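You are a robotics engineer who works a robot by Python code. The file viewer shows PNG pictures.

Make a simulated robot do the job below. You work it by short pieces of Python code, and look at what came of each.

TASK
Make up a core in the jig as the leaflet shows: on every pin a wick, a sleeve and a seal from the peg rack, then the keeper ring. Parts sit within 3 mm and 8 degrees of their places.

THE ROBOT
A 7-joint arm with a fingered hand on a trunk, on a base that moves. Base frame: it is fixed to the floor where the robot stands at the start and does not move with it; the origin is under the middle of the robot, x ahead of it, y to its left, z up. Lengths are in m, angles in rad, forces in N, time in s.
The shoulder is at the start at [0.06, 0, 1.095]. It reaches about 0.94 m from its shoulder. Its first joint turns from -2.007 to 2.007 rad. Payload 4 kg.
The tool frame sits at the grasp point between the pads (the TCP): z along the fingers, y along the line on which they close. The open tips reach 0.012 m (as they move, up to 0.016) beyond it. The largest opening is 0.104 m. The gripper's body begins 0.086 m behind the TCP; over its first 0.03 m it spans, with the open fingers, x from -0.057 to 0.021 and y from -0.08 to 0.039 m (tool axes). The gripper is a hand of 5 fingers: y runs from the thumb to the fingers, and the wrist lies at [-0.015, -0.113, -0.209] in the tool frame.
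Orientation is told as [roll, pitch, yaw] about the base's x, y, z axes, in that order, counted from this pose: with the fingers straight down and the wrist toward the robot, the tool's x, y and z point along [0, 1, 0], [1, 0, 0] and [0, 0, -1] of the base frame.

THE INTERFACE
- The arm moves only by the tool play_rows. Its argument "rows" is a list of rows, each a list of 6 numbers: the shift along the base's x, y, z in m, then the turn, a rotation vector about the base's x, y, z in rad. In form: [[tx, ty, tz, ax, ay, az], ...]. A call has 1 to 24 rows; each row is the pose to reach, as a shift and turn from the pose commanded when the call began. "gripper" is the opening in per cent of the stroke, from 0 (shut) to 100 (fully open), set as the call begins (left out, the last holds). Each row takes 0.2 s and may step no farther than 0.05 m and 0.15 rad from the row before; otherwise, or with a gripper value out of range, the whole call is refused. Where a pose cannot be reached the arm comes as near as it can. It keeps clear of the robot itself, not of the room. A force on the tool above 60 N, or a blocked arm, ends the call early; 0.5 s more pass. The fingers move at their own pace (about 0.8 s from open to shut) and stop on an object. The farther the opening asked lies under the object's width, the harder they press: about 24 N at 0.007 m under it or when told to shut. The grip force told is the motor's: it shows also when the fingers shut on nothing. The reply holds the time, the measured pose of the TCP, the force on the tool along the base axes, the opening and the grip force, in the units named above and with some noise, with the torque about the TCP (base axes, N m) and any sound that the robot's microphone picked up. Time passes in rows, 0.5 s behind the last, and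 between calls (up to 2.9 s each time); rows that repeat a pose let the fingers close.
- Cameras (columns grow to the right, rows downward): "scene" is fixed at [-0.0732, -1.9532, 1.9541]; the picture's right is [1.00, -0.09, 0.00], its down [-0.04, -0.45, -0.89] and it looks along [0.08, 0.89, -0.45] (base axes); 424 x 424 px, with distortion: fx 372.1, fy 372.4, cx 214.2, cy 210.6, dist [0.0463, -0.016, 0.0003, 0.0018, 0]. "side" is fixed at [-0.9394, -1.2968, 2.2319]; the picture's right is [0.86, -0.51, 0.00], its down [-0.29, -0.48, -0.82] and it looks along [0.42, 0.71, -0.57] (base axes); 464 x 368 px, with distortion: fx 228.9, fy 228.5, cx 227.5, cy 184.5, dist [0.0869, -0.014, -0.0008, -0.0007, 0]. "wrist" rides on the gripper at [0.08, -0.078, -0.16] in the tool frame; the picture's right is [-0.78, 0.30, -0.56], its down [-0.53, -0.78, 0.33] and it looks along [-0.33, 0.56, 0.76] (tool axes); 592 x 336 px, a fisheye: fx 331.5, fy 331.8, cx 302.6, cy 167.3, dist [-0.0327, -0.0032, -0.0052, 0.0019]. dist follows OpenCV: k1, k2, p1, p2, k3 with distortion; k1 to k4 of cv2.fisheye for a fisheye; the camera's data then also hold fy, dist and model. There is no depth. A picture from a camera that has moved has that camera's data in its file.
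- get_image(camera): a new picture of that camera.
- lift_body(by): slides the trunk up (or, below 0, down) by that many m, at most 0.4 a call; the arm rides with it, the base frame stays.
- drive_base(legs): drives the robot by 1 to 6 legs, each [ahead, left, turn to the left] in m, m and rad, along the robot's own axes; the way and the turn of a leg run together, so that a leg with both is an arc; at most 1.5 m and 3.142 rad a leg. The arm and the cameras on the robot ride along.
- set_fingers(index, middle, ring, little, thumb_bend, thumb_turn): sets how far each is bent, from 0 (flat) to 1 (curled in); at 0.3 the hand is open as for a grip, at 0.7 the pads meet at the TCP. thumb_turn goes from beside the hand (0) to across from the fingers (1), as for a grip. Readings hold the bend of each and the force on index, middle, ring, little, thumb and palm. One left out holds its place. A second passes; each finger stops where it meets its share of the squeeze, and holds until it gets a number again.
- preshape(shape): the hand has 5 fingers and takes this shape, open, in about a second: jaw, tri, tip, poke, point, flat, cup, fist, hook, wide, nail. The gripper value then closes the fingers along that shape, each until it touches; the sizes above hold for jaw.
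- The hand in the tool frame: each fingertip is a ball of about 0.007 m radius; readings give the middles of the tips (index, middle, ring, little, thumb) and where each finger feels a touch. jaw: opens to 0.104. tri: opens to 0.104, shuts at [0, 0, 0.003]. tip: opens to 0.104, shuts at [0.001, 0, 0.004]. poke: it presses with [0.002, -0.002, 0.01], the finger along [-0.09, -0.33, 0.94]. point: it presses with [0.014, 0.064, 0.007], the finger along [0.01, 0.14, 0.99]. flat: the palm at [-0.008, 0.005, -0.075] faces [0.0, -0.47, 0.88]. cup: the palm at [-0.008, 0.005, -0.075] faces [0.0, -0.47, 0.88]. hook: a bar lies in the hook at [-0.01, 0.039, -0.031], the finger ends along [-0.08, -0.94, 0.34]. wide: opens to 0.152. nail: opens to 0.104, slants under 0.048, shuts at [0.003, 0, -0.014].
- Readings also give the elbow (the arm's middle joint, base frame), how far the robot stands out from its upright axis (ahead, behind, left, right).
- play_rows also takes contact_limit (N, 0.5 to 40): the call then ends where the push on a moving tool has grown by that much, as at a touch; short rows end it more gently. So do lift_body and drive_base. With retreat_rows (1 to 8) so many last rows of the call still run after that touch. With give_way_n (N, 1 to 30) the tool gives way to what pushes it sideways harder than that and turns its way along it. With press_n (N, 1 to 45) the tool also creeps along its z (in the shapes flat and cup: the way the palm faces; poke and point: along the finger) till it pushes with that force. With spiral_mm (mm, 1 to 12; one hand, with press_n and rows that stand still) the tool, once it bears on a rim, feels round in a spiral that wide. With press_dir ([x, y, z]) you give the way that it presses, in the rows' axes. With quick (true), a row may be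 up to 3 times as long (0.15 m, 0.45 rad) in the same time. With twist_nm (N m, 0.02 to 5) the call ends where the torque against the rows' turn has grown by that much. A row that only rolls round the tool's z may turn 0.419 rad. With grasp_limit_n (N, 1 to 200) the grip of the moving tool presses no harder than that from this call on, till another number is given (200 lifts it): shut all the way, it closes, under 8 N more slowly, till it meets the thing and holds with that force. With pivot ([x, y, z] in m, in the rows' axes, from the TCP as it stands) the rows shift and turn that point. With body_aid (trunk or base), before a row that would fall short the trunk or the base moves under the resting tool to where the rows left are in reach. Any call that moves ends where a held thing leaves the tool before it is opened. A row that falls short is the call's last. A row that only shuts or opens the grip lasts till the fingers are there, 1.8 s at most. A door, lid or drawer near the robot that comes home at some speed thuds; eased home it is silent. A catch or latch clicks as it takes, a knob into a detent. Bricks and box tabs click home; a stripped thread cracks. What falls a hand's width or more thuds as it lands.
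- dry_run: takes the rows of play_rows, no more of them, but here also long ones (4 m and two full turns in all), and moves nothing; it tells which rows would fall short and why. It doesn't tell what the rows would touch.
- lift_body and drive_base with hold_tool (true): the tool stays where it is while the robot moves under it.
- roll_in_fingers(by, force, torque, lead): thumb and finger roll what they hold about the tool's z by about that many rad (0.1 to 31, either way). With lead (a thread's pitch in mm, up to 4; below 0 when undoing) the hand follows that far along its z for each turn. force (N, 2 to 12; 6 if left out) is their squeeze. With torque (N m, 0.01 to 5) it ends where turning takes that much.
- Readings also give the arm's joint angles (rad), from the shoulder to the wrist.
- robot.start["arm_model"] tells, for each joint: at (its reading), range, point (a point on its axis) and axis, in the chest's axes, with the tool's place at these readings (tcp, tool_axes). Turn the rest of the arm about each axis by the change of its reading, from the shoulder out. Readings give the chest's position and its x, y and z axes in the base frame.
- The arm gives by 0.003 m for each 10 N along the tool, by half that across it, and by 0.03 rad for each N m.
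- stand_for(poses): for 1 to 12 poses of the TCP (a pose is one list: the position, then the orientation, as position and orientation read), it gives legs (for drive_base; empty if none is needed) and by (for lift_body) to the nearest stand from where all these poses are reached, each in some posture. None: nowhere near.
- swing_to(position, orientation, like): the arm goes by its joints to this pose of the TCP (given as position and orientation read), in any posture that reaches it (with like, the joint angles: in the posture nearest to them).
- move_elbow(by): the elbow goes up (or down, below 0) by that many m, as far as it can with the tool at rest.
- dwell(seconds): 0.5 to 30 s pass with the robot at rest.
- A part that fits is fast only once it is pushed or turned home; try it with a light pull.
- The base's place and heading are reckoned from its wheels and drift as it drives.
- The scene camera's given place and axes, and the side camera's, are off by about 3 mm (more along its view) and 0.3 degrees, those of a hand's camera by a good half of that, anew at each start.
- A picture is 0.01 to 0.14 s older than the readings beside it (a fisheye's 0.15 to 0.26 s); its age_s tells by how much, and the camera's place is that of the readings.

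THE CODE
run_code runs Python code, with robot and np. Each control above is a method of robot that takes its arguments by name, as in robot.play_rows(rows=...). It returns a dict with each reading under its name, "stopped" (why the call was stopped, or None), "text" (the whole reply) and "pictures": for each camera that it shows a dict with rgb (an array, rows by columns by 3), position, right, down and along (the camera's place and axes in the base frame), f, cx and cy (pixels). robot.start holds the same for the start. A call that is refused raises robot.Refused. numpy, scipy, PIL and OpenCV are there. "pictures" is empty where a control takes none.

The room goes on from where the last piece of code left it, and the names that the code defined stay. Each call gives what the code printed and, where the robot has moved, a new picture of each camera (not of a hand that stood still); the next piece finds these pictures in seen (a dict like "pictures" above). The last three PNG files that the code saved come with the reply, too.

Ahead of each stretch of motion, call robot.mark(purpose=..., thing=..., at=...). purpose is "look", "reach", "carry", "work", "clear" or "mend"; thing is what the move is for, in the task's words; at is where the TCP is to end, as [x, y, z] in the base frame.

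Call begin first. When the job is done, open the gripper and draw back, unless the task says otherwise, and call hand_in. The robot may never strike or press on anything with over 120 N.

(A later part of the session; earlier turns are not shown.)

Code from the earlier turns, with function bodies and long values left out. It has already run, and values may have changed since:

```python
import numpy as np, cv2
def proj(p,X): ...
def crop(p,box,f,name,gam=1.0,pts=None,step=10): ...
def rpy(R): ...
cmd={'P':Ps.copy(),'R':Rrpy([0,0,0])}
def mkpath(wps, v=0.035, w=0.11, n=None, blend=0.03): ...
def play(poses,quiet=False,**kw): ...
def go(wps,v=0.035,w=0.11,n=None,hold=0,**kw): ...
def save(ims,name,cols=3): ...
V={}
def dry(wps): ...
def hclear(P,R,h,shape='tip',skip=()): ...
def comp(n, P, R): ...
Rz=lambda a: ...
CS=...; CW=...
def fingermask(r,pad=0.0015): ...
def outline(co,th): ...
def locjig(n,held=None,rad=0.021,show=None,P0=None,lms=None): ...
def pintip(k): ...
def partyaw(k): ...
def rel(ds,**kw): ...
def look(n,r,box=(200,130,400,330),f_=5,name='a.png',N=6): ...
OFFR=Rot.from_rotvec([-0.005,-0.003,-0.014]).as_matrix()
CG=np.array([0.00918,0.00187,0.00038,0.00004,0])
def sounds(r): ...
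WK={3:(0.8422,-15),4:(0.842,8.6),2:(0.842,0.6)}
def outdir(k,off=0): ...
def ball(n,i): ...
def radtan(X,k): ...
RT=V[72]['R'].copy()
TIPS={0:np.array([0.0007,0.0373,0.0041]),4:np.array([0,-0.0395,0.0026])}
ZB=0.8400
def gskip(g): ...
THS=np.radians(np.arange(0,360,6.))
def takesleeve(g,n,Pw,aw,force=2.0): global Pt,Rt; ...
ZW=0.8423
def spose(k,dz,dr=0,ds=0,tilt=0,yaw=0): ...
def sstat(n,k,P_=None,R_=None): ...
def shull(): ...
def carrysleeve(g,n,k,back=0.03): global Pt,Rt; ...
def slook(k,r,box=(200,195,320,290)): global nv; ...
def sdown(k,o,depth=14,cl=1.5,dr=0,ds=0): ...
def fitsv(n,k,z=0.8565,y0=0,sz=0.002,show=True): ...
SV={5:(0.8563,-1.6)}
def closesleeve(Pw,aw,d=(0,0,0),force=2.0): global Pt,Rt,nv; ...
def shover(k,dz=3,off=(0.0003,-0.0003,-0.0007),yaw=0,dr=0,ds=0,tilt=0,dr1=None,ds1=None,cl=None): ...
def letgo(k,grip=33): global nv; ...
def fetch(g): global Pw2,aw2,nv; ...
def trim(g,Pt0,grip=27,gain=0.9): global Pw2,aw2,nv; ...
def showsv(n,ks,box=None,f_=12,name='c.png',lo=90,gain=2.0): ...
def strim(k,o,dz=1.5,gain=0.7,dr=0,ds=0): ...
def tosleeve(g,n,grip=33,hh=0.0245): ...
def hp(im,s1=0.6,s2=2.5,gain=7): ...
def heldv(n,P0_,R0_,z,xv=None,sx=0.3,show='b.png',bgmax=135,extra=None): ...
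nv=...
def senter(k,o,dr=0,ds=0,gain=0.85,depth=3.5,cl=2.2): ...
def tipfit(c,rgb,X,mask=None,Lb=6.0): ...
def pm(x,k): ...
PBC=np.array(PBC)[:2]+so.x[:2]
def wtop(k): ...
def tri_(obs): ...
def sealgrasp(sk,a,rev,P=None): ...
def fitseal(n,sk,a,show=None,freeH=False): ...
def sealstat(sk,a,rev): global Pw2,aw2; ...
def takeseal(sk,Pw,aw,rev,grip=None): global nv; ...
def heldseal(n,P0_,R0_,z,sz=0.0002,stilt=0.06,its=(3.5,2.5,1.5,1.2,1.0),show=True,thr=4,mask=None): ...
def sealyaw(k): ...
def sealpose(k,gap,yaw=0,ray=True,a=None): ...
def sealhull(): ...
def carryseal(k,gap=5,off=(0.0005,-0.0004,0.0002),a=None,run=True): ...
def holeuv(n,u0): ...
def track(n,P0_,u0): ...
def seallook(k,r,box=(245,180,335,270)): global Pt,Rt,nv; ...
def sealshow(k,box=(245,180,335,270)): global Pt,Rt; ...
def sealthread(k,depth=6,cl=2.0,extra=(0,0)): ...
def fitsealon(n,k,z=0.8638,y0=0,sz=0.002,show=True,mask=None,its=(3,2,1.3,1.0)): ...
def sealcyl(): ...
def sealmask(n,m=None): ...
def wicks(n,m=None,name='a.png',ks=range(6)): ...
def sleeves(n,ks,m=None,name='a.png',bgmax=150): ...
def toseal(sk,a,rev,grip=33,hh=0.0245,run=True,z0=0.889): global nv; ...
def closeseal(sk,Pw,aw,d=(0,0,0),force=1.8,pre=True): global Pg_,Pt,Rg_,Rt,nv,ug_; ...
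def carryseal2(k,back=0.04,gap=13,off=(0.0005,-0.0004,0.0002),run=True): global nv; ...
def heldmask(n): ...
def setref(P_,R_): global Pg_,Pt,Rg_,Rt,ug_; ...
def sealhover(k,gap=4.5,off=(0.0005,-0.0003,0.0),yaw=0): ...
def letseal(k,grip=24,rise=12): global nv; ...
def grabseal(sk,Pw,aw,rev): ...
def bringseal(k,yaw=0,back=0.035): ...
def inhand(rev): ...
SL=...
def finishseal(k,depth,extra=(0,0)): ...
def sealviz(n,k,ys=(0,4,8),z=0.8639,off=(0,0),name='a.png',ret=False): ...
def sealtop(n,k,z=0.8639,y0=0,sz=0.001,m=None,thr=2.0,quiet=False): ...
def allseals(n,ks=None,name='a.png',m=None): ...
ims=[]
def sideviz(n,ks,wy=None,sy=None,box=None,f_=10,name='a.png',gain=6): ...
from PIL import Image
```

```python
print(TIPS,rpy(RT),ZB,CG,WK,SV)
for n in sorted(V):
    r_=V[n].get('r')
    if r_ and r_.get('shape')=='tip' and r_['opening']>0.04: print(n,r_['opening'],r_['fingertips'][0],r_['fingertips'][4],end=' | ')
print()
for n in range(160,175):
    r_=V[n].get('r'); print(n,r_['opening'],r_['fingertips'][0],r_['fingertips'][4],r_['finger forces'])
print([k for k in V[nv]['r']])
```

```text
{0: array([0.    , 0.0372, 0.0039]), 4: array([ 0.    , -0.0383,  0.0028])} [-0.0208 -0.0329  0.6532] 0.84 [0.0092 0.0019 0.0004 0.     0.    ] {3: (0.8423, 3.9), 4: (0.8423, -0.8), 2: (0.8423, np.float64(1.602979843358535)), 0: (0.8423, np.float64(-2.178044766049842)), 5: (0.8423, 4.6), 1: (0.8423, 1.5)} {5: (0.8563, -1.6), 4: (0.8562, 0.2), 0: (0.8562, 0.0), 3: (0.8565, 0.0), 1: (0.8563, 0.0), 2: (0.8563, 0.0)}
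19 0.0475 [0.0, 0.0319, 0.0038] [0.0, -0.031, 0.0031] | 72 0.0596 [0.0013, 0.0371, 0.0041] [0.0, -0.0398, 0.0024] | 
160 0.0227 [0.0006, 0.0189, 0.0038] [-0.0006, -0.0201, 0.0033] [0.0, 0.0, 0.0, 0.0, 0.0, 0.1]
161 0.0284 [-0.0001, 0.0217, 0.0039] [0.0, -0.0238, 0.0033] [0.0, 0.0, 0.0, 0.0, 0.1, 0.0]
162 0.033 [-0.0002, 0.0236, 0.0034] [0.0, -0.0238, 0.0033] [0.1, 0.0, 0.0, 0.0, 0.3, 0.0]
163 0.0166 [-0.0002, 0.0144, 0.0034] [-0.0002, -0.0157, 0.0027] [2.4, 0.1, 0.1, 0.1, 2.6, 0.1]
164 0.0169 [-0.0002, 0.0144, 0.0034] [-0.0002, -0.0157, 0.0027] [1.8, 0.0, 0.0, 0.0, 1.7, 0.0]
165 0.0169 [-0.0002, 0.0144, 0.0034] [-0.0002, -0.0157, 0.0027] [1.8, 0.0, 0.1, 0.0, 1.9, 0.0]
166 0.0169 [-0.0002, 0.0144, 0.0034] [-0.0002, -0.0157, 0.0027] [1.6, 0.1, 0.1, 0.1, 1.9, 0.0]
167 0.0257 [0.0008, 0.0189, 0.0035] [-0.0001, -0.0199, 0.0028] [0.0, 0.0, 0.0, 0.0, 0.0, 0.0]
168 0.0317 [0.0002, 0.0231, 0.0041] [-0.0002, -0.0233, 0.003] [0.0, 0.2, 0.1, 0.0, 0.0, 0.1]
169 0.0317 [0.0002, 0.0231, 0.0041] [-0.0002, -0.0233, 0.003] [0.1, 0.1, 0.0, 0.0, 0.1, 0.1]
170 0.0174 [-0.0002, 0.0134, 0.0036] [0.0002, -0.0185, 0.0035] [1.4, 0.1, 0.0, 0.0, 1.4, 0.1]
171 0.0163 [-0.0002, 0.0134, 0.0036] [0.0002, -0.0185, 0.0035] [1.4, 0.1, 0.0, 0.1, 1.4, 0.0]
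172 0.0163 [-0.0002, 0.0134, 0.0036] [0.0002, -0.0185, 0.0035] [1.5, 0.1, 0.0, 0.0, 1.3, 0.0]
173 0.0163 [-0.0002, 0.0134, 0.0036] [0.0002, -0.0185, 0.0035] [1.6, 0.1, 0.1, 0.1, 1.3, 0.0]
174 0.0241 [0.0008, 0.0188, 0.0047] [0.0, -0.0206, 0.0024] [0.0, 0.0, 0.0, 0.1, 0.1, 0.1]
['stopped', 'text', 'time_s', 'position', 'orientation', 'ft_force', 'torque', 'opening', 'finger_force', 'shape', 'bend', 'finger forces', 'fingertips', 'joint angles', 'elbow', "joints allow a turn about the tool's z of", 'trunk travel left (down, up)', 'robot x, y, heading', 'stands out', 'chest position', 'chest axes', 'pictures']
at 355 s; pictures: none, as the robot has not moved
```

```python
SL.update({0:(0.864,2.0),2:(0.864,-1.5),3:(0.864,11.0),4:(0.864,15.5)}); sealcyl()
def sealdist(X,k,ye=None):
    ye=SL[k][1] if ye is None else ye
    p=outline(CS,np.radians(np.arange(0,360,1.)))[0]@Rz(np.radians(sealyaw(k)+ye)).T+pintip(k); return np.hypot(*(p-X)[:,:2].T).min()-0.007
def sballpos(k,gap,t_,ye=None,z=0.8595):
    ye=SL[k][1] if ye is None else ye
    X=pintip(k)+(0.0147+gap*1e-3)*outdir(k,ye)+t_*1e-3*outdir(k,ye+90); X[2]=z; return X
Rn_=V[nv]['R'].copy(); TH_=np.array([0,-0.0385,0.0027])
Xb=sballpos(4,2.0,-2.5); Pw_=Xb-Rn_@TH_; Pc_,Rc_=comp(nv,Pw_,Rn_)
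o4=outdir(4)
wps=[(np.r_[(Pc_+0.004*o4)[:2],cmd['P'][2]-0.003],Rc_),(Pc_+0.003*o4+[0,0,0.006],Rc_),(Pc_,Rc_)]
off=V[nv]['P']-V[nv]['cmd'][0]
ps=mkpath(wps,v=0.004)
print(min(hclear(P+off,Rn_,0.038,'tip')[0] for P,R in ps), [hclear(P+off,Rn_,0.038,'tip')[:3] for P,R in ps[-1:]])
print(Pc_,cmd['P'],rpy(Rc_),sealdist(Xb,4),sealdist(Xb,3))
if dry(wps):
    robot.mark(purpose='mend',thing='seal',at=[float(x) for x in Pc_])
    r=go(wps,v=0.011,hold=2,gripper=60,quiet=True); print(r['stopped'],r['opening'],r['finger forces'],r['fingertips'],sounds(r))
    nv+=1; look(nv,r,box=(220,150,380,290),f_=7,N=10,name='b.png'); locjig(nv,rad=0.029)
    o=allseals(nv,[2,3,4]); X=ball(nv,4); print(radtan(X,4),sealdist(X,4)*1e3)
```

```text
(1.0, 'S4', 't1') [[(1.0, 'S4', 't1'), (1.2, 'G4', 't1'), (1.6, 'G4a', 't1')]]
[ 0.5366 -0.1416  0.8635] [ 0.4886 -0.1425  0.8893] [ 0.0297 -0.0121  0.6887] 0.0021583884606687824 0.013411165335472555
every row is in reach
None 0.062 [0.0, 0.0, 0.0, 0.1, 0.0, 0.0] [[-0.0001, 0.0378, 0.0034], [-0.009, -0.0036, -0.0477], [-0.0255, -0.0069, -0.0564], [-0.0374, -0.0083, -0.0614], [0.0001, -0.0393, 0.0027]] []
locjig 175 n [ 2 21 19  9  0  0  0  0  0  0] lm 6 med 0.11 d [-0.1 -1.2 -0.6  2.4  1.  -1.1] est-cmd [-1.1 -0.9  0.2] [19.  4. 15.]
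seal 2 z 0.8686 rad,tan [0.95 0.62] yaw 0.4 +- 0.5 inl 56 / 81
seal 3 z 0.8641 rad,tan [-0.27 -0.05] yaw 9.8 +- 0.5 inl 62 / 85
seal 4 z 0.8634 rad,tan [-0.02  0.14] yaw 15.0 +- 0.5 inl 55 / 71
[ 16.6   1.  860.2] 1.6873112377788326
at 357 s; pictures: scene, wrist, side, b.png
```

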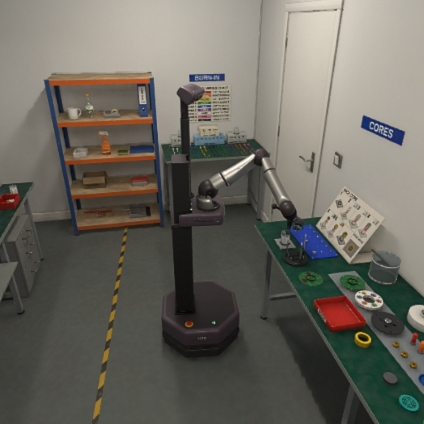

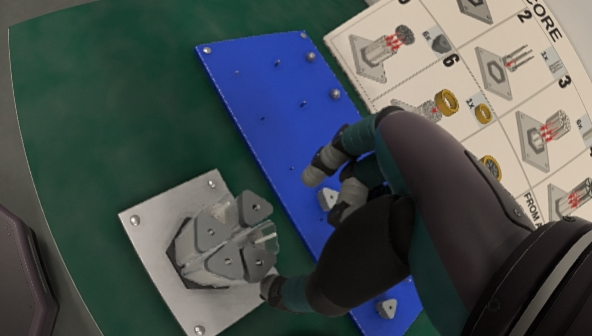

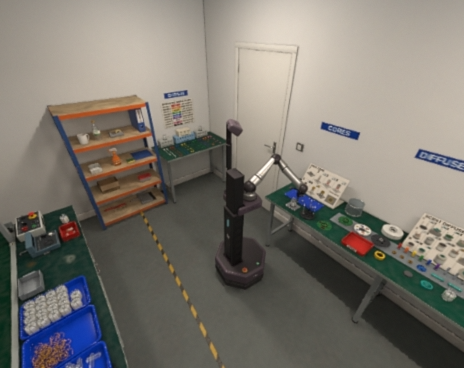

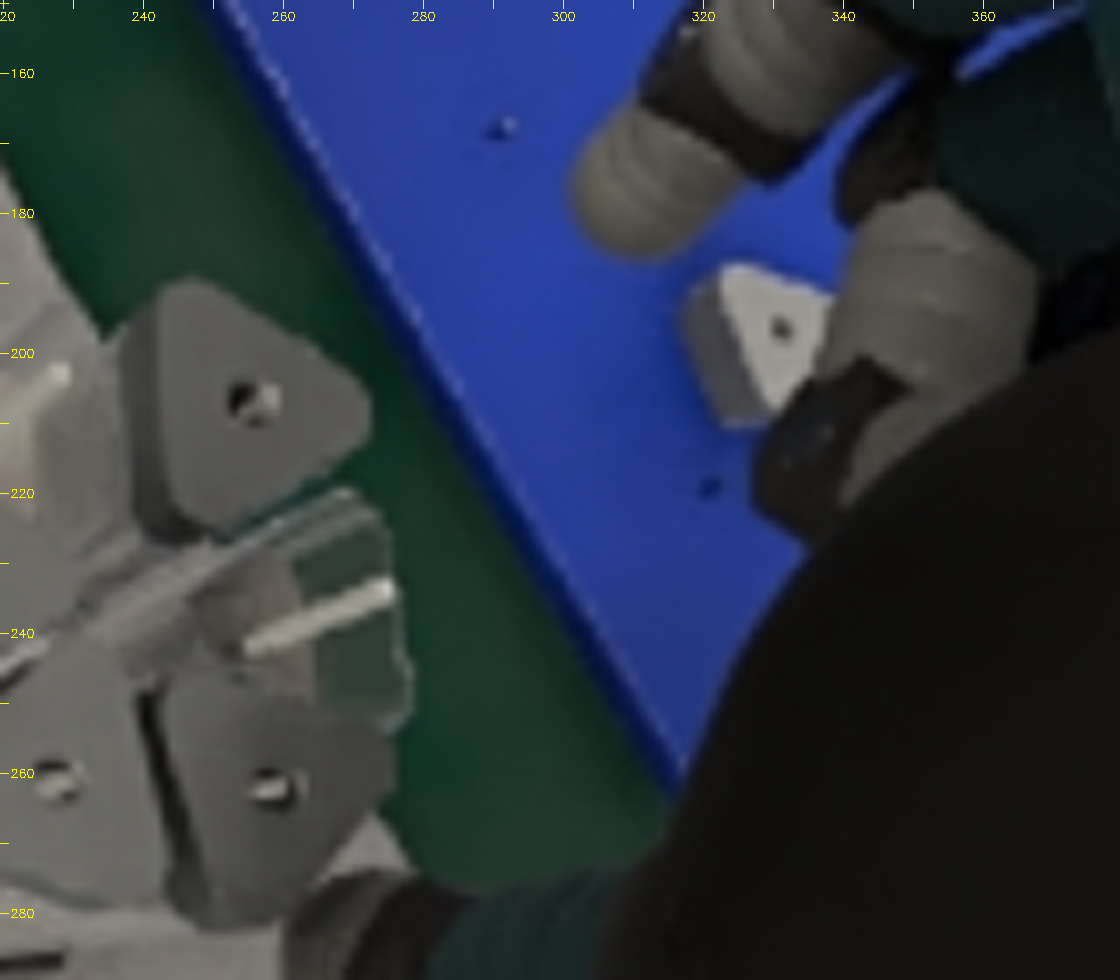

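```python
o=allseals(nv,[0,2,3,4])
for k in (2,): sealtop(nv,k,sz=0.0003)
sideviz(nv,[2,3,4],name='b.png',f_=7)
```

```text
seal 0 z 0.8652 rad,tan [-0.6   0.43] yaw 1.5 +- 0.3 inl 74 / 87
seal 2 z 0.8686 rad,tan [0.95 0.62] yaw 0.4 +- 0.5 inl 56 / 81
seal 3 z 0.8641 rad,tan [-0.27 -0.05] yaw 9.8 +- 0.5 inl 62 / 85
seal 4 z 0.8634 rad,tan [-0.02  0.14] yaw 15.0 +- 0.5 inl 55 / 71
seal 2 z 0.8686 rad,tan [0.95 0.62] yaw 0.4 +- 0.5 inl 56 / 81
at 357 s; pictures: b.png
```

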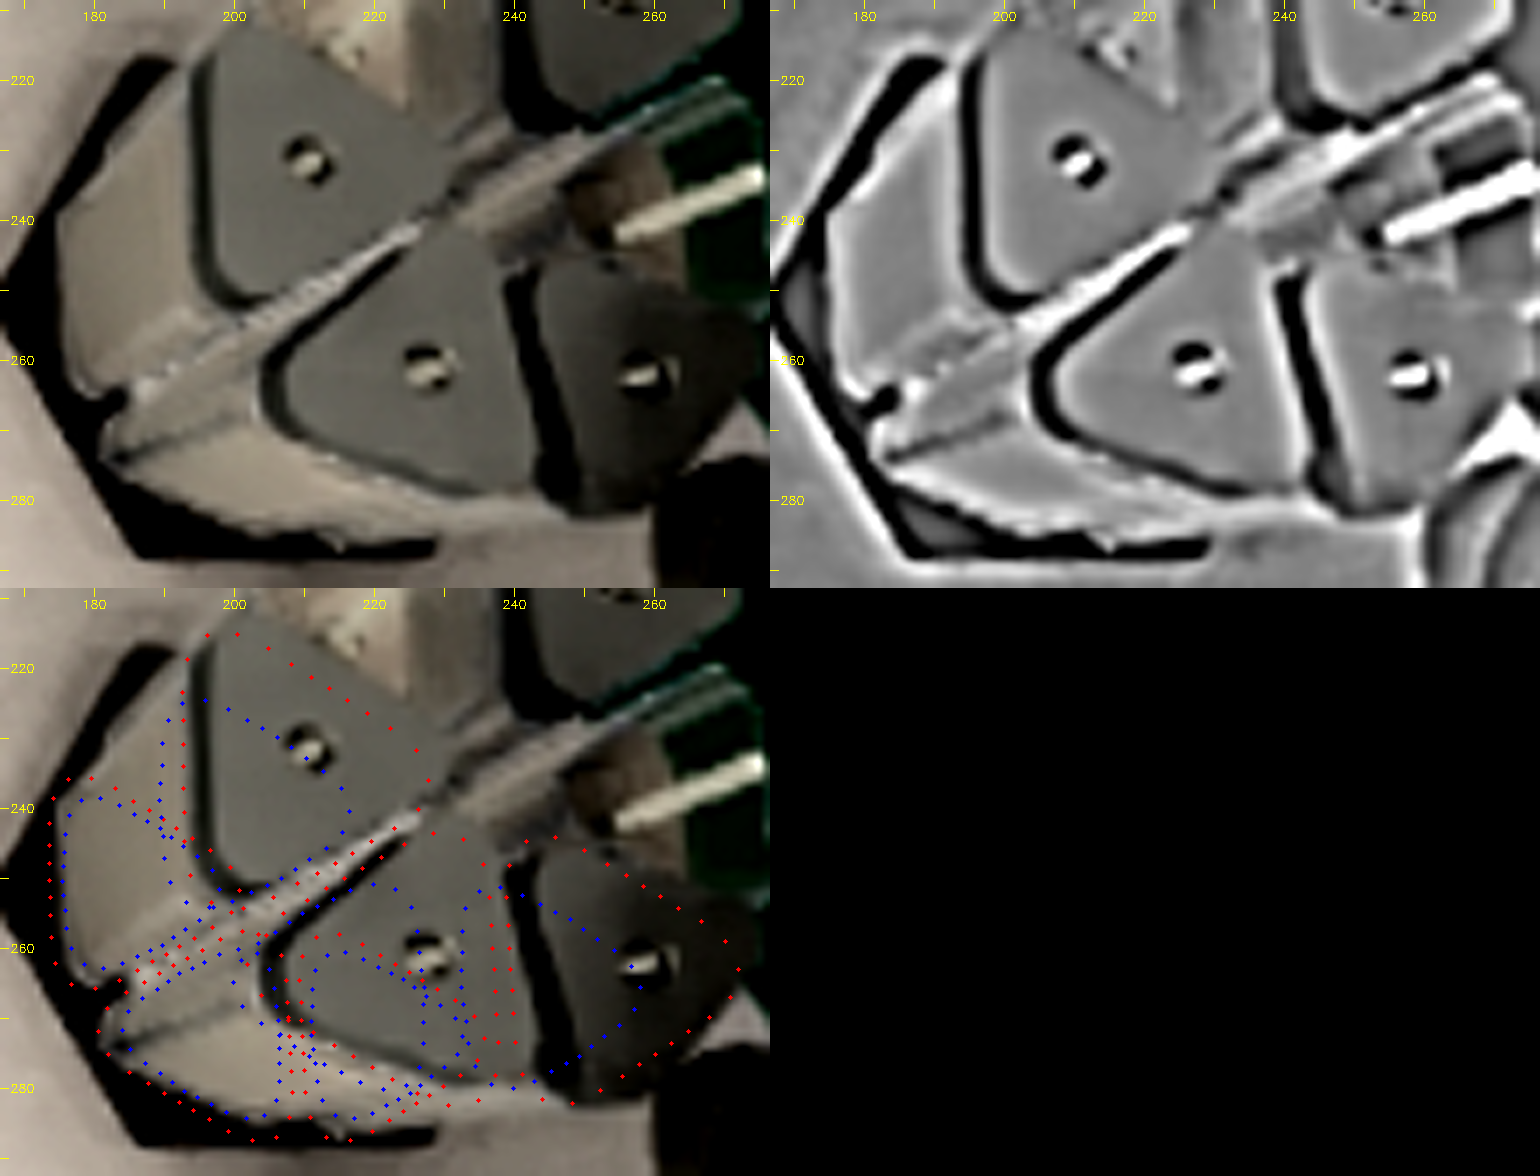

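```python
def speek(k,r,ks=(3,4),dig=4,name='b.png'):
    global nv
    import io,contextlib
    nv+=1; look(nv,r,name=None,N=10); locjig(nv,rad=0.029)
    o={}
    for j in ks:
        c_=[sealtop(nv,j,y0=y,quiet=True) for y in (SL[j][1],0)]
        o[j]=sealtop(nv,j,y0=0.5*(c_[0][1]+c_[1][1]))
        print('   starts',[round(x[1],1) for x in c_])
    pts=np.vstack([v[2] for v in o.values() if v]); box=tuple(int(x) for x in np.r_[pts.min(0)-14,pts.max(0)+14]); im=np.clip((V[nv]['W']['rgb'].astype(float)-20)*2.2,0,255).astype(np.uint8)
    save([crop(im,box,8,None),crop(im,box,8,None,pts=pts)],name,cols=2)
    X=ball(nv,dig); print(nv,'ball',radtan(X,k),'gap %.2f'%(sealdist(X,k,o[k][1])*1e3),'forces',r['finger forces'],r.get('mean force'),r['stopped'],sounds(r)); return o
def srel(k,pts,**kw):
    return rel([a*outdir(k)+b*outdir(k,90) for a,b in pts],quiet=True,**kw)
SL[3]=(0.864,10.0); SL[4]=(0.864,15.0)
robot.mark(purpose='mend',thing='seal',at=[float(x) for x in cmd['P']-0.0028*outdir(4)-0.0028*outdir(4,90)])
r=srel(4,[(-1.4,-0.35),(-2.4,-0.6),(-2.6,-1.6),(-2.8,-2.7),(-2.8,-2.7),(-2.8,-2.7)])
o=speek(4,r)
```

```text
locjig 176 n [ 2 21 18  8  0  0  0  0  0  0] lm 6 med 0.12 d [ 0.8 -0.3 -1.3  2.6  0.  -0.5] est-cmd [ 0.6 -0.4 -0.7] [18.  2. 15.]
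seal 3 z 0.8644 rad,tan [-0.08 -0.35] yaw 11.2 +- 0.4 inl 70 / 81
   starts [np.float64(11.2), np.float64(11.2)]
seal 4 z 0.8627 rad,tan [-0.53  0.56] yaw 5.9 +- 0.6 inl 49 / 64
   starts [np.float64(6.0), np.float64(5.9)]
176 ball [ 13.5   0.1 859.2] gap -1.18 forces [0.0, 0.0, 0.0, 0.0, 0.5, 0.0] [-0.23, -0.49, -0.29] None []
at 359 s; pictures: scene, wrist, side, b.png
```

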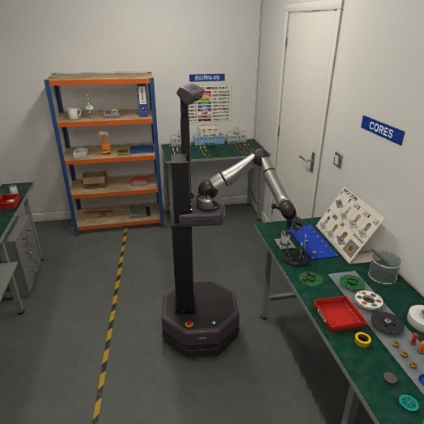

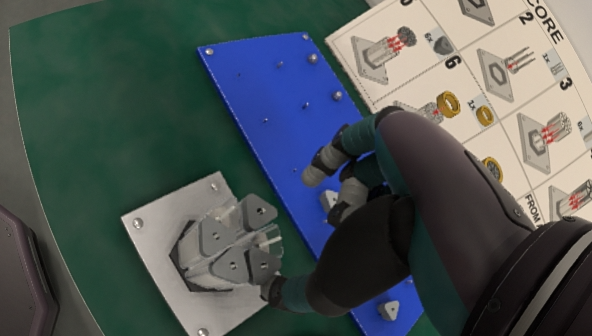

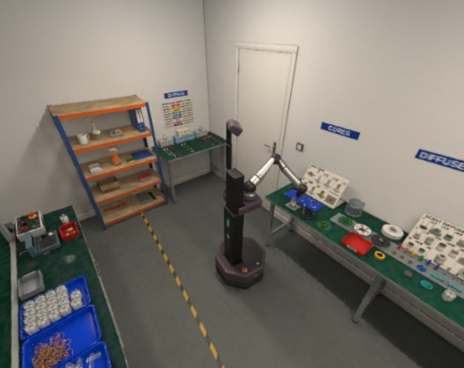

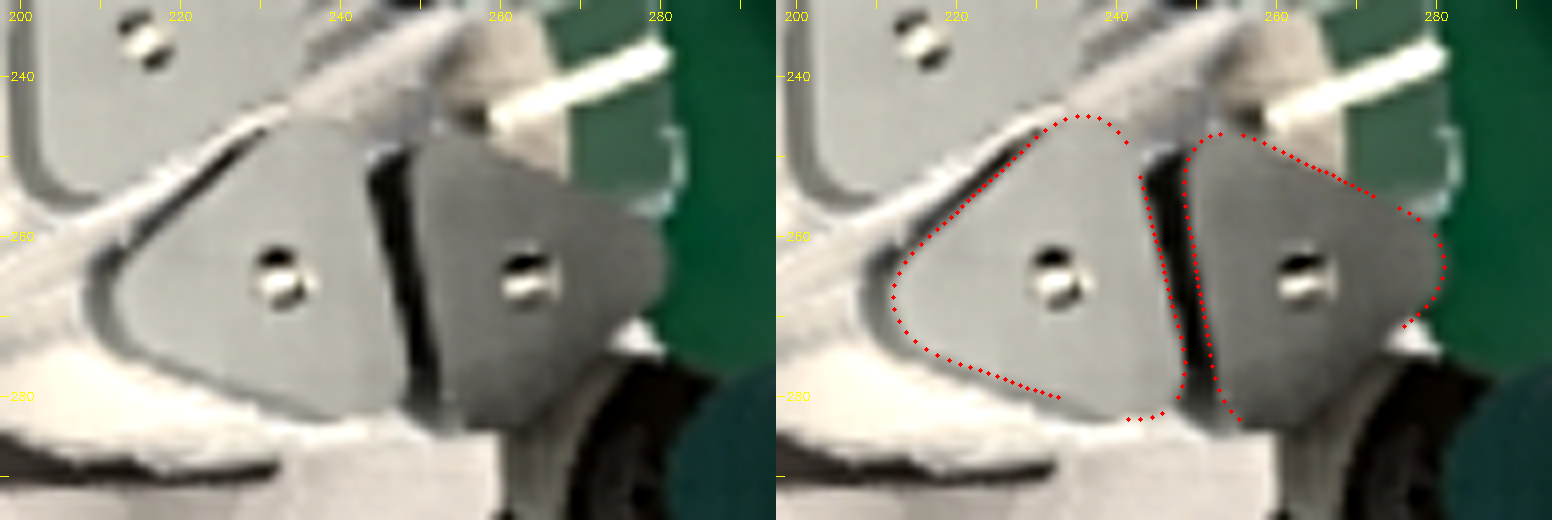

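```python
SL[4]=(0.864,5.9); SL[3]=(0.864,11)
r=srel(4,[(0,-0.6),(0.1,-1.15),(0.1,-1.15),(0.1,-1.15)])
o=speek(4,r)
```

```text
locjig 177 n [ 2 21 18  9  0  0  0  0  0  0] lm 6 med 0.09 d [-0.5 -0.3 -0.5  2.6 -0.3  0.5] est-cmd [ 0.1 -0.7  0.1] [18.  2. 16.]
seal 3 z 0.8643 rad,tan [-0.12 -0.19] yaw 9.0 +- 0.4 inl 70 / 86
   starts [np.float64(8.9), np.float64(9.1)]
seal 4 z 0.8646 rad,tan [-0.63 -0.04] yaw -4.5 +- 0.6 inl 48 / 63
   starts [np.float64(-4.0), np.float64(-4.2)]
177 ball [ 14.1  -1.3 860.2] gap -0.48 forces [0.0, 0.0, 0.0, 0.0, 0.6, 0.0] [0.11, -0.61, 0.04] None []
at 360 s; pictures: scene, wrist, side, b.png
```

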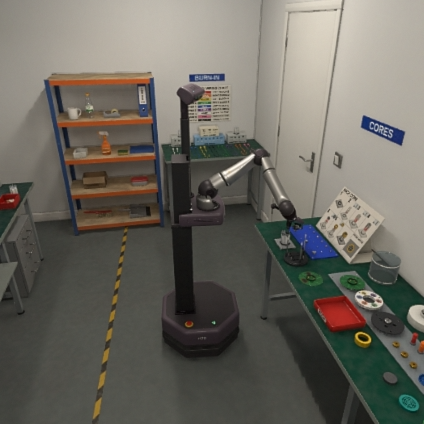

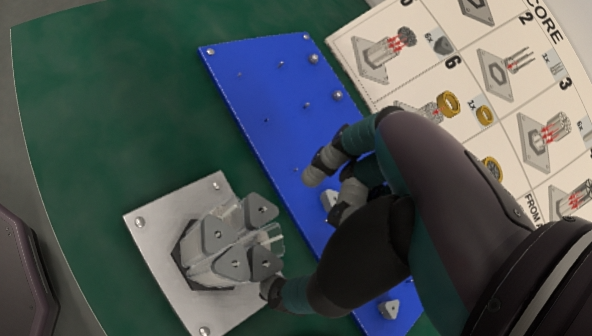

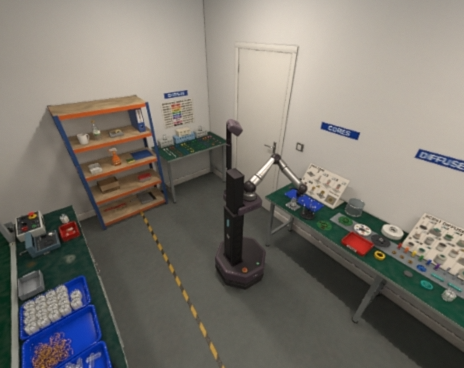

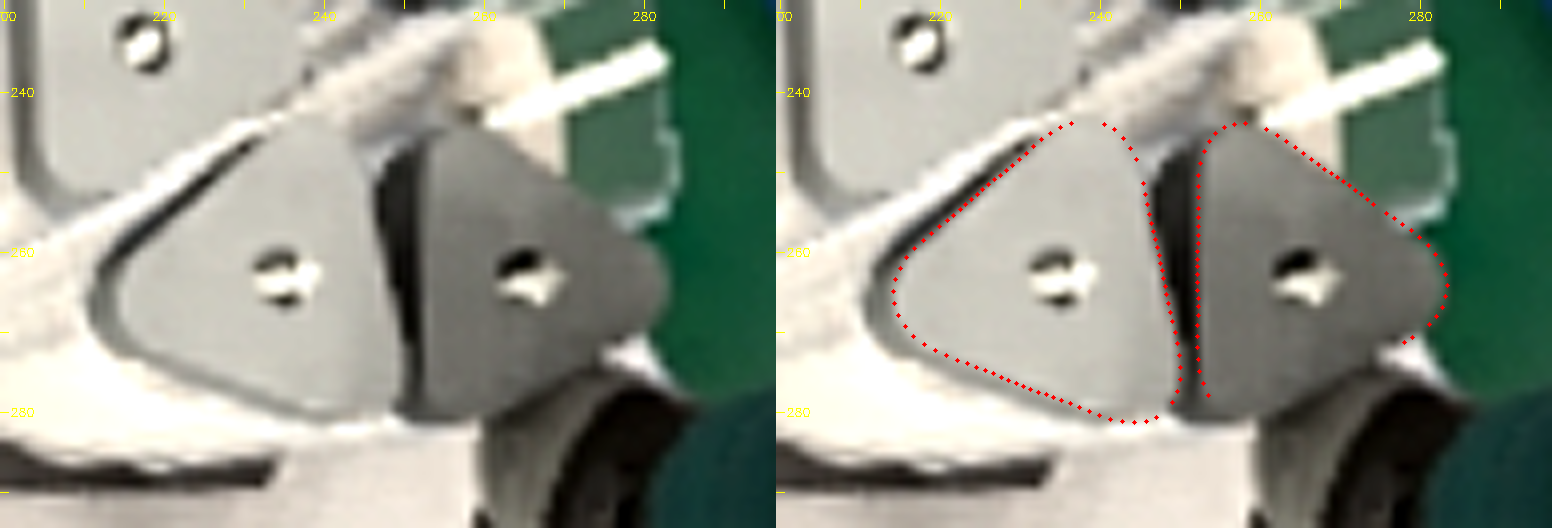

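```python
SL[4]=(0.864,-4.3); SL[3]=(0.864,9.5); sealcyl()
TH_=np.array(V[nv]['r']['fingertips'][4]); Rn_=V[nv]['R'].copy()
offm=np.mean([V[n]['P']-V[n]['cmd'][0] for n in (175,176,177)],0); print(offm)
Xb=sballpos(3,2.0,-2.0); Pc_=Xb-Rn_@TH_-offm; Rc_=cmd['R'].copy(); Pc_[2]=cmd['P'][2]
def arcp(az,rr): 
    X=np.r_[PBC[:2]+rr*np.array([np.cos(np.radians(az)),np.sin(np.radians(az))]),0]; P=X-Rn_@TH_-offm; P[2]=cmd['P'][2]; return P
c0=cmd['P'].copy(); o4,t4=outdir(4),outdir(4,90)
ps=[(c0+0.0012*o4+0.0003*t4,Rc_),(c0+0.003*o4+0.0003*t4,Rc_),(arcp(270,0.037),Rc_),(arcp(256,0.0378),Rc_),(arcp(240,0.0378),Rc_),(arcp(226,0.037),Rc_),(Pc_+0.001*outdir(3),Rc_),(Pc_,Rc_),(Pc_,Rc_),(Pc_,Rc_)]
print([round(min(sealdist(P+offm+Rn_@TH_,k) for k in (2,3,4))*1e3,1) for P,R in ps])
print([hclear(P+offm,Rn_,0.038,'tip')[0] for P,R in ps[2:8]])
robot.mark(purpose='mend',thing='seal',at=[float(x) for x in Pc_])
r=play(ps,quiet=True); o=speek(3,r)
```

```text
[-0.0001 -0.0007 -0.0001]
[np.float64(0.7), np.float64(2.5), np.float64(4.9), np.float64(5.2), np.float64(5.8), np.float64(5.1), np.float64(3.1), np.float64(2.1), np.float64(2.1), np.float64(2.1)]
[(2.8, 'S4', 't1'), (2.7, 'G4c', 't1'), (2.8, 'G3c', 't1'), (2.2, 'G3c', 't1'), (0.9, 'S3', 't1'), (-0.1, 'S3', 't1')]
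locjig 178 n [ 4 21 19  4  0  0  0  0  0  0] lm 4 med 0.1 d [-0.4 -1.   0.1  0.2 -2.   0.1] est-cmd [-0.8 -0.9 -0.6] [15.  0. 15.]
seal 3 z 0.8654 rad,tan [ 0.17 -0.93] yaw 11.0 +- 0.5 inl 56 / 62
   starts [np.float64(11.0), np.float64(10.8)]
seal 4 z 0.864 rad,tan [-0.37  0.09] yaw -1.2 +- 1.2 inl 18 / 25
   starts [np.float64(-0.2), np.float64(-0.5)]
178 ball [ 17.7   0.5 858.7] gap 2.92 forces [0.1, 0.0, 0.0, 0.1, 0.1, 0.0] [0.17, -0.14, 0.2] None []
at 362 s; pictures: scene, wrist, side, b.png
```

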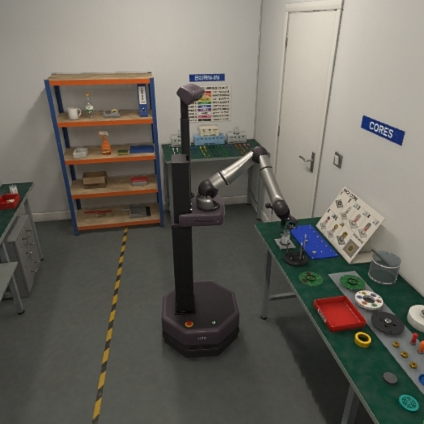

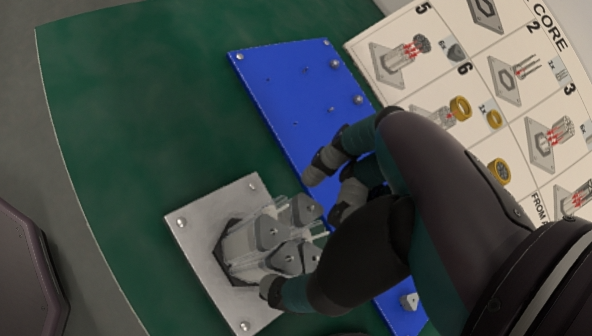

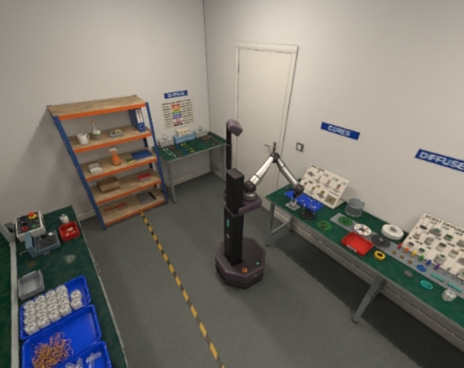

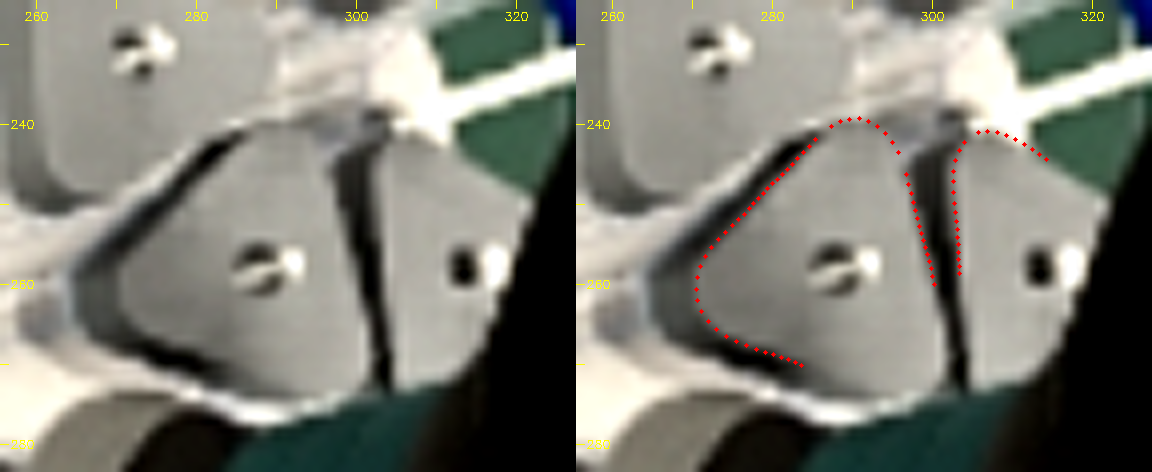

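```python
SL[4]=(0.864,-1.0); SL[3]=(0.864,11)
robot.mark(purpose='mend',thing='seal',at=[float(x) for x in cmd['P']-0.0036*outdir(3)-0.002*outdir(3,90)])
r=srel(3,[(-1.8,-0.35),(-3.2,-0.6),(-3.4,-1.3),(-3.5,-1.9),(-3.5,-1.9),(-3.5,-1.9)])
o=speek(3,r)
```

```text
locjig 179 n [ 4 21 18  3  0  0  0  0  0  0] lm 4 med 0.13 d [-0.7 -0.1 -0.5  0.8  0.7  1. ] est-cmd [-0.4 -0.3 -0.2] [17.  3. 15.]
seal 3 z 0.8654 rad,tan [-0.21 -0.15] yaw -3.0 +- 0.4 inl 40 / 45
   starts [np.float64(-3.0), np.float64(-3.0)]
seal 4 hidden
seal 4 hidden
Traceback (most recent call last):
  File "code249", line 4, in <module>
    o=speek(3,r)
  File "code246", line 8, in speek
    o[j]=sealtop(nv,j,y0=0.5*(c_[0][1]+c_[1][1]))
                              ~~~~~^^^
TypeError: 'NoneType' object is not subscriptable
at 363 s; pictures: scene, wrist, side
```

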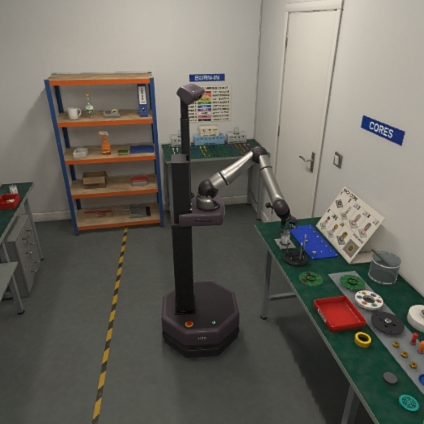

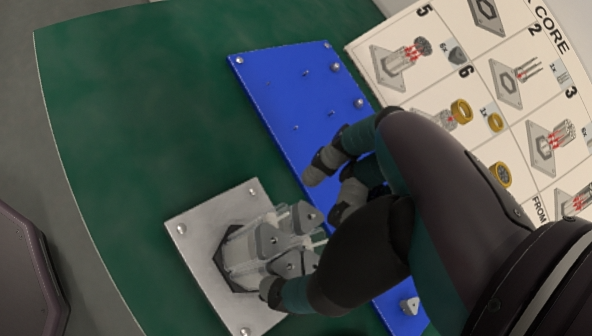

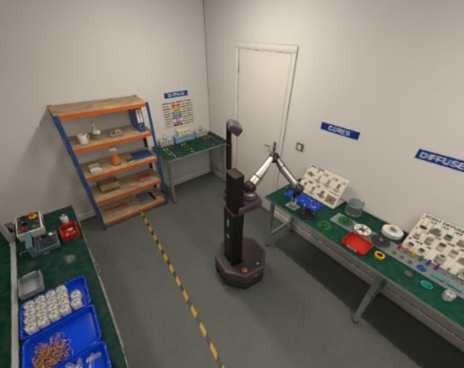

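```python
X=ball(nv,4); print(radtan(X,3),sealdist(X,3,-3)*1e3,r['finger forces'],r.get('mean force'))
im=np.clip((V[nv]['W']['rgb'].astype(float)-20)*2.2,0,255).astype(np.uint8); crop(im,(210,185,335,310),9,'a.png')
```

```text
[ 14.3  -1.5 859.6] -0.23853027947994768 [0.0, 0.0, 0.0, 0.0, 0.8, 0.0] [-0.5, -0.51, -0.36]
at 363 s; pictures: a.png
```

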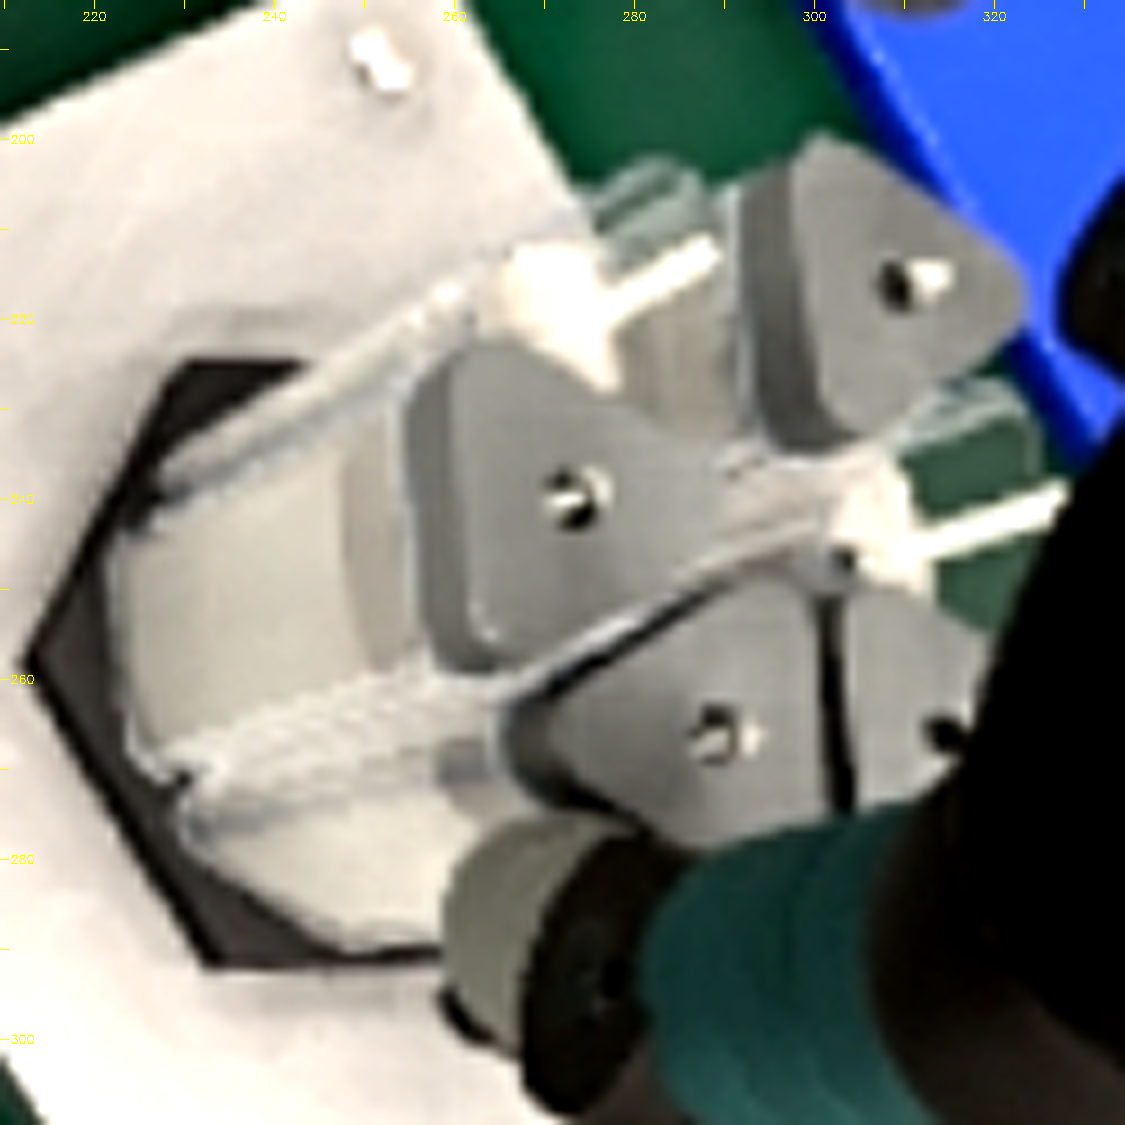

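```python
SL[3]=(0.864,-3.0); sealcyl()
c0=cmd['P'].copy(); Rc_=cmd['R'].copy(); o3,t3=outdir(3),outdir(3,90)
Pe=np.array([0.528,-0.150,0.895]); Re=Rz(np.radians(-8))@Rc_
robot.mark(purpose='clear',thing='seal',at=[float(x) for x in Pe])
ps=[(c0+0.0012*o3+0.0002*t3,Rc_),(c0+0.0032*o3+0.0002*t3,Rc_),(c0+0.005*o3+[0,0,0.004],Rc_),(c0+0.0055*o3+[0,0,0.015],Rc_),(c0+0.005*o3+[0,0,0.027],Rc_),(np.r_[(0.65*c0+0.35*Pe)[:2],0.895],Rz(np.radians(-3))@Rc_),(np.r_[(0.2*c0+0.8*Pe)[:2],0.895],Rz(np.radians(-6.5))@Rc_),(Pe,Re),(Pe,Re),(Pe,Re)]
print([hclear(P+offm,OFFR.T@R,0.038,'tip')[0] for P,R in ps[1:8]])
r=play(ps,quiet=True); print(r['stopped'],sounds(r))
nv+=1; look(nv,r,name=None,N=12); locjig(nv,rad=0.029); o=allseals(nv,[0,2,3,4])
```

```text
[(-0.3, 'S3', 't1'), (1.5, 'S3', 't1'), (6.8, 'S3', 't1'), (16.0, 'pin3', 't1'), (17.7, 'pin3', 't1'), (20.6, 'S4b', 't1'), (21.6, 'S4b', 't1')]
None []
locjig 180 n [ 3 21 20 13  0  0  0  0  0  0] lm 6 med 0.11 d [-0.2 -0.2 -0.8 -0.5 -1.   5.9] est-cmd [-0.2  0.2 -0. ] [ 9. -2. 20.]
seal 0 z 0.8639 rad,tan [0.09 0.18] yaw -0.2 +- 0.5 inl 75 / 86
seal 2 z 0.8632 rad,tan [-0.57 -0.34] yaw -1.7 +- 0.5 inl 61 / 78
seal 3 z 0.8633 rad,tan [-0.42  0.36] yaw -2.9 +- 0.4 inl 70 / 82
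seal 4 z 0.8641 rad,tan [-0.13  0.08] yaw -0.0 +- 0.4 inl 67 / 80
at 366 s; pictures: scene, wrist, side, a.png
```

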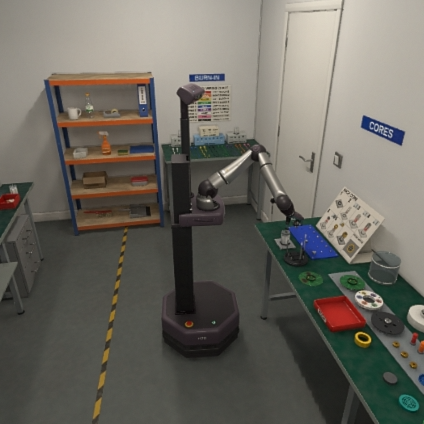

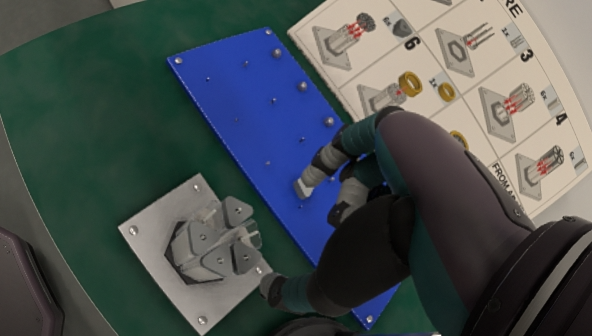

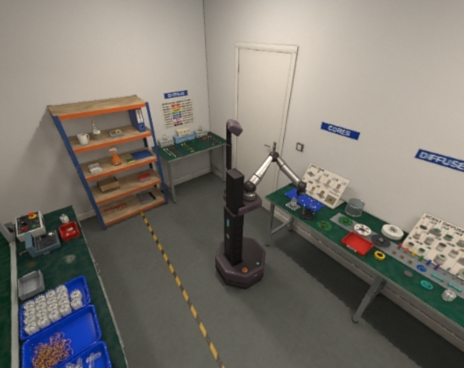

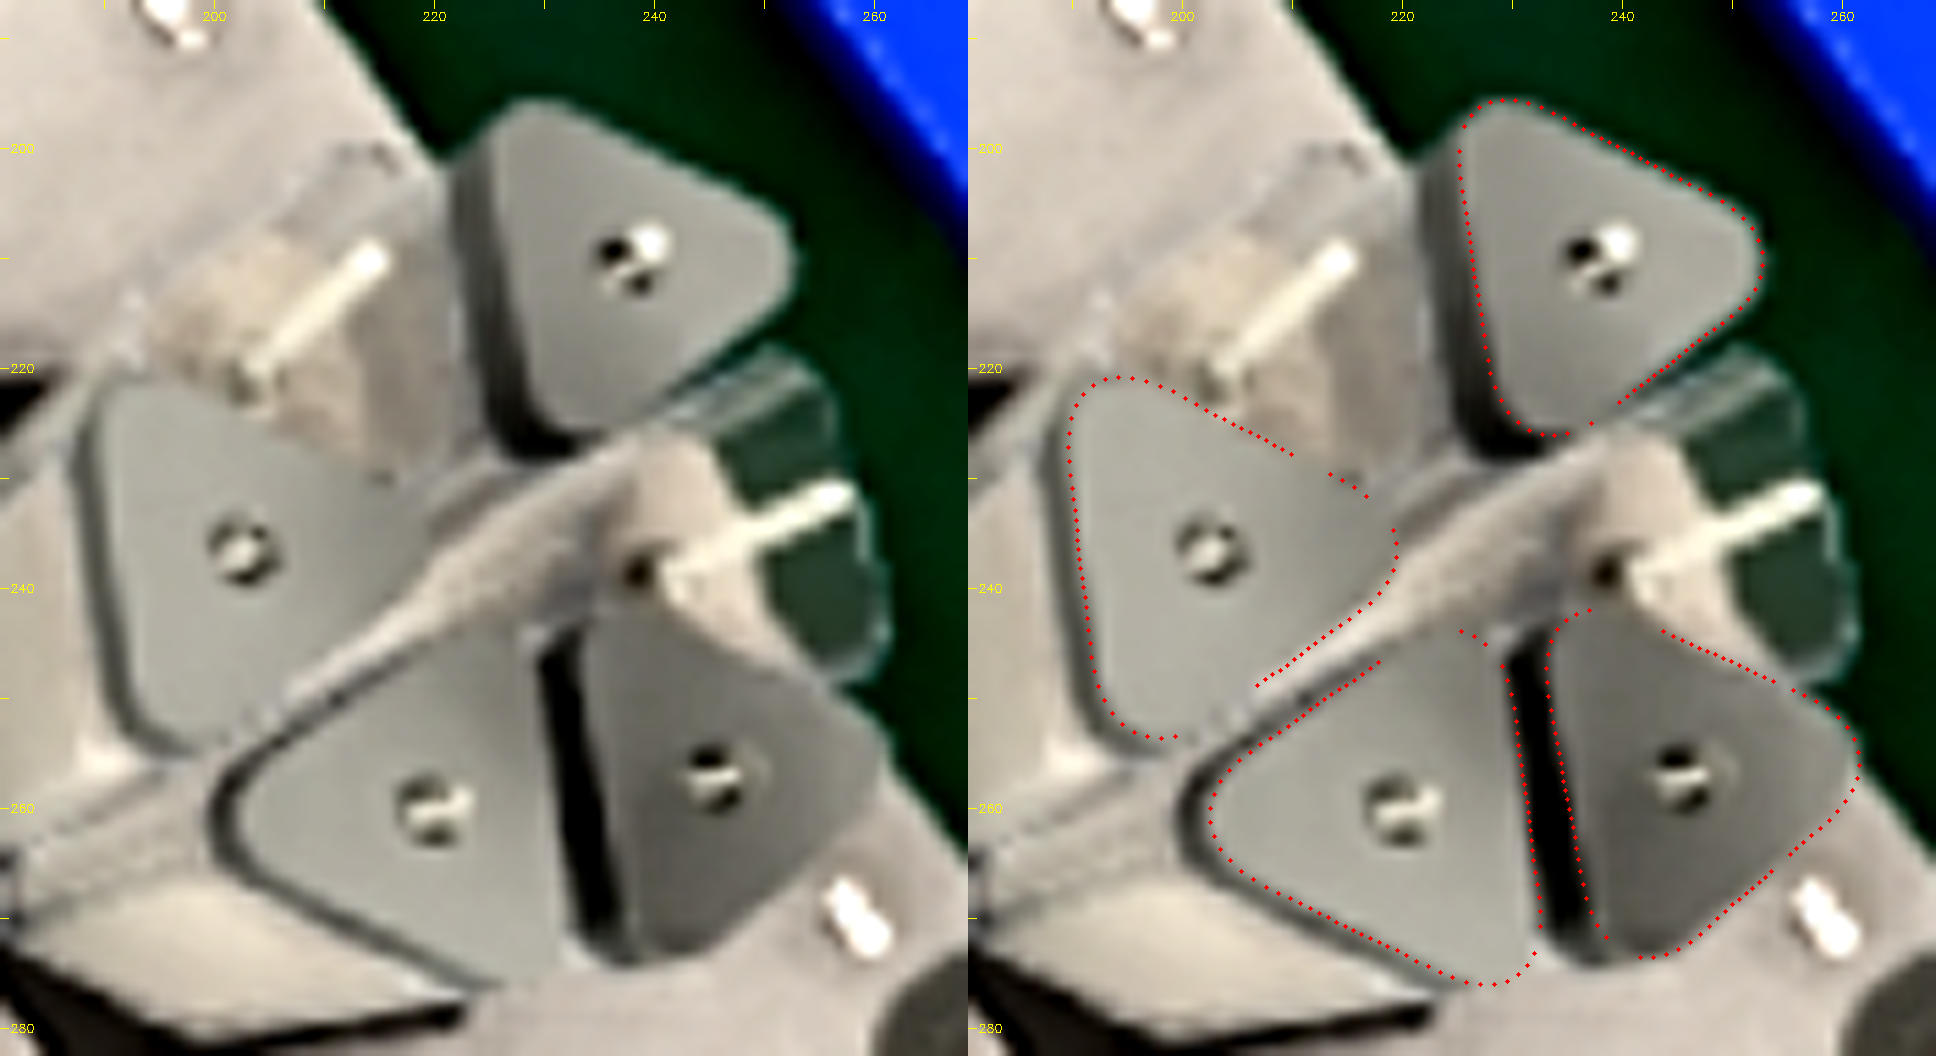

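```python
SL.update({0:(0.864,0.8),2:(0.864,-1.6),3:(0.864,-2.9),4:(0.864,-0.3)}); sealcyl()
sleeves(nv,[5,1],name='a.png'); wicks(nv,name='b.png')
toseal('s5',128,True,grip=30,hh=0.023,run=False)
```

```text
sleeve n [24  0  0] med 0.21 bias 0.0 sd [ 0.2   0.15  0.33  2.01  2.   16.85]
sleeve 5 z 0.8561 rad,tan [-0.25  0.13] yaw 5.9
sleeve n [11  0  0] med 0.09 bias 0.0 sd [ 0.22  0.2   0.33  2.    2.   37.16]
sleeve 1 z 0.8564 rad,tan [ 0.45 -1.16] yaw -3.7
wick 1 1.4 +- 3.0 n 20 rad,tan [-0.83 -0.21]
wick 5 8.6 +- 1.2 n 14 rad,tan [-0.5  -0.16]
(3.3, 'post1', 'curl', 25, 45) (3.3, 'post1', 'curl', 26, 33) [(8.1, 'post1', 'palm'), (12.1, 'u5', 't1'), (12.5, 'table', 't1')]
at 366 s; pictures: a.png, b.png
```

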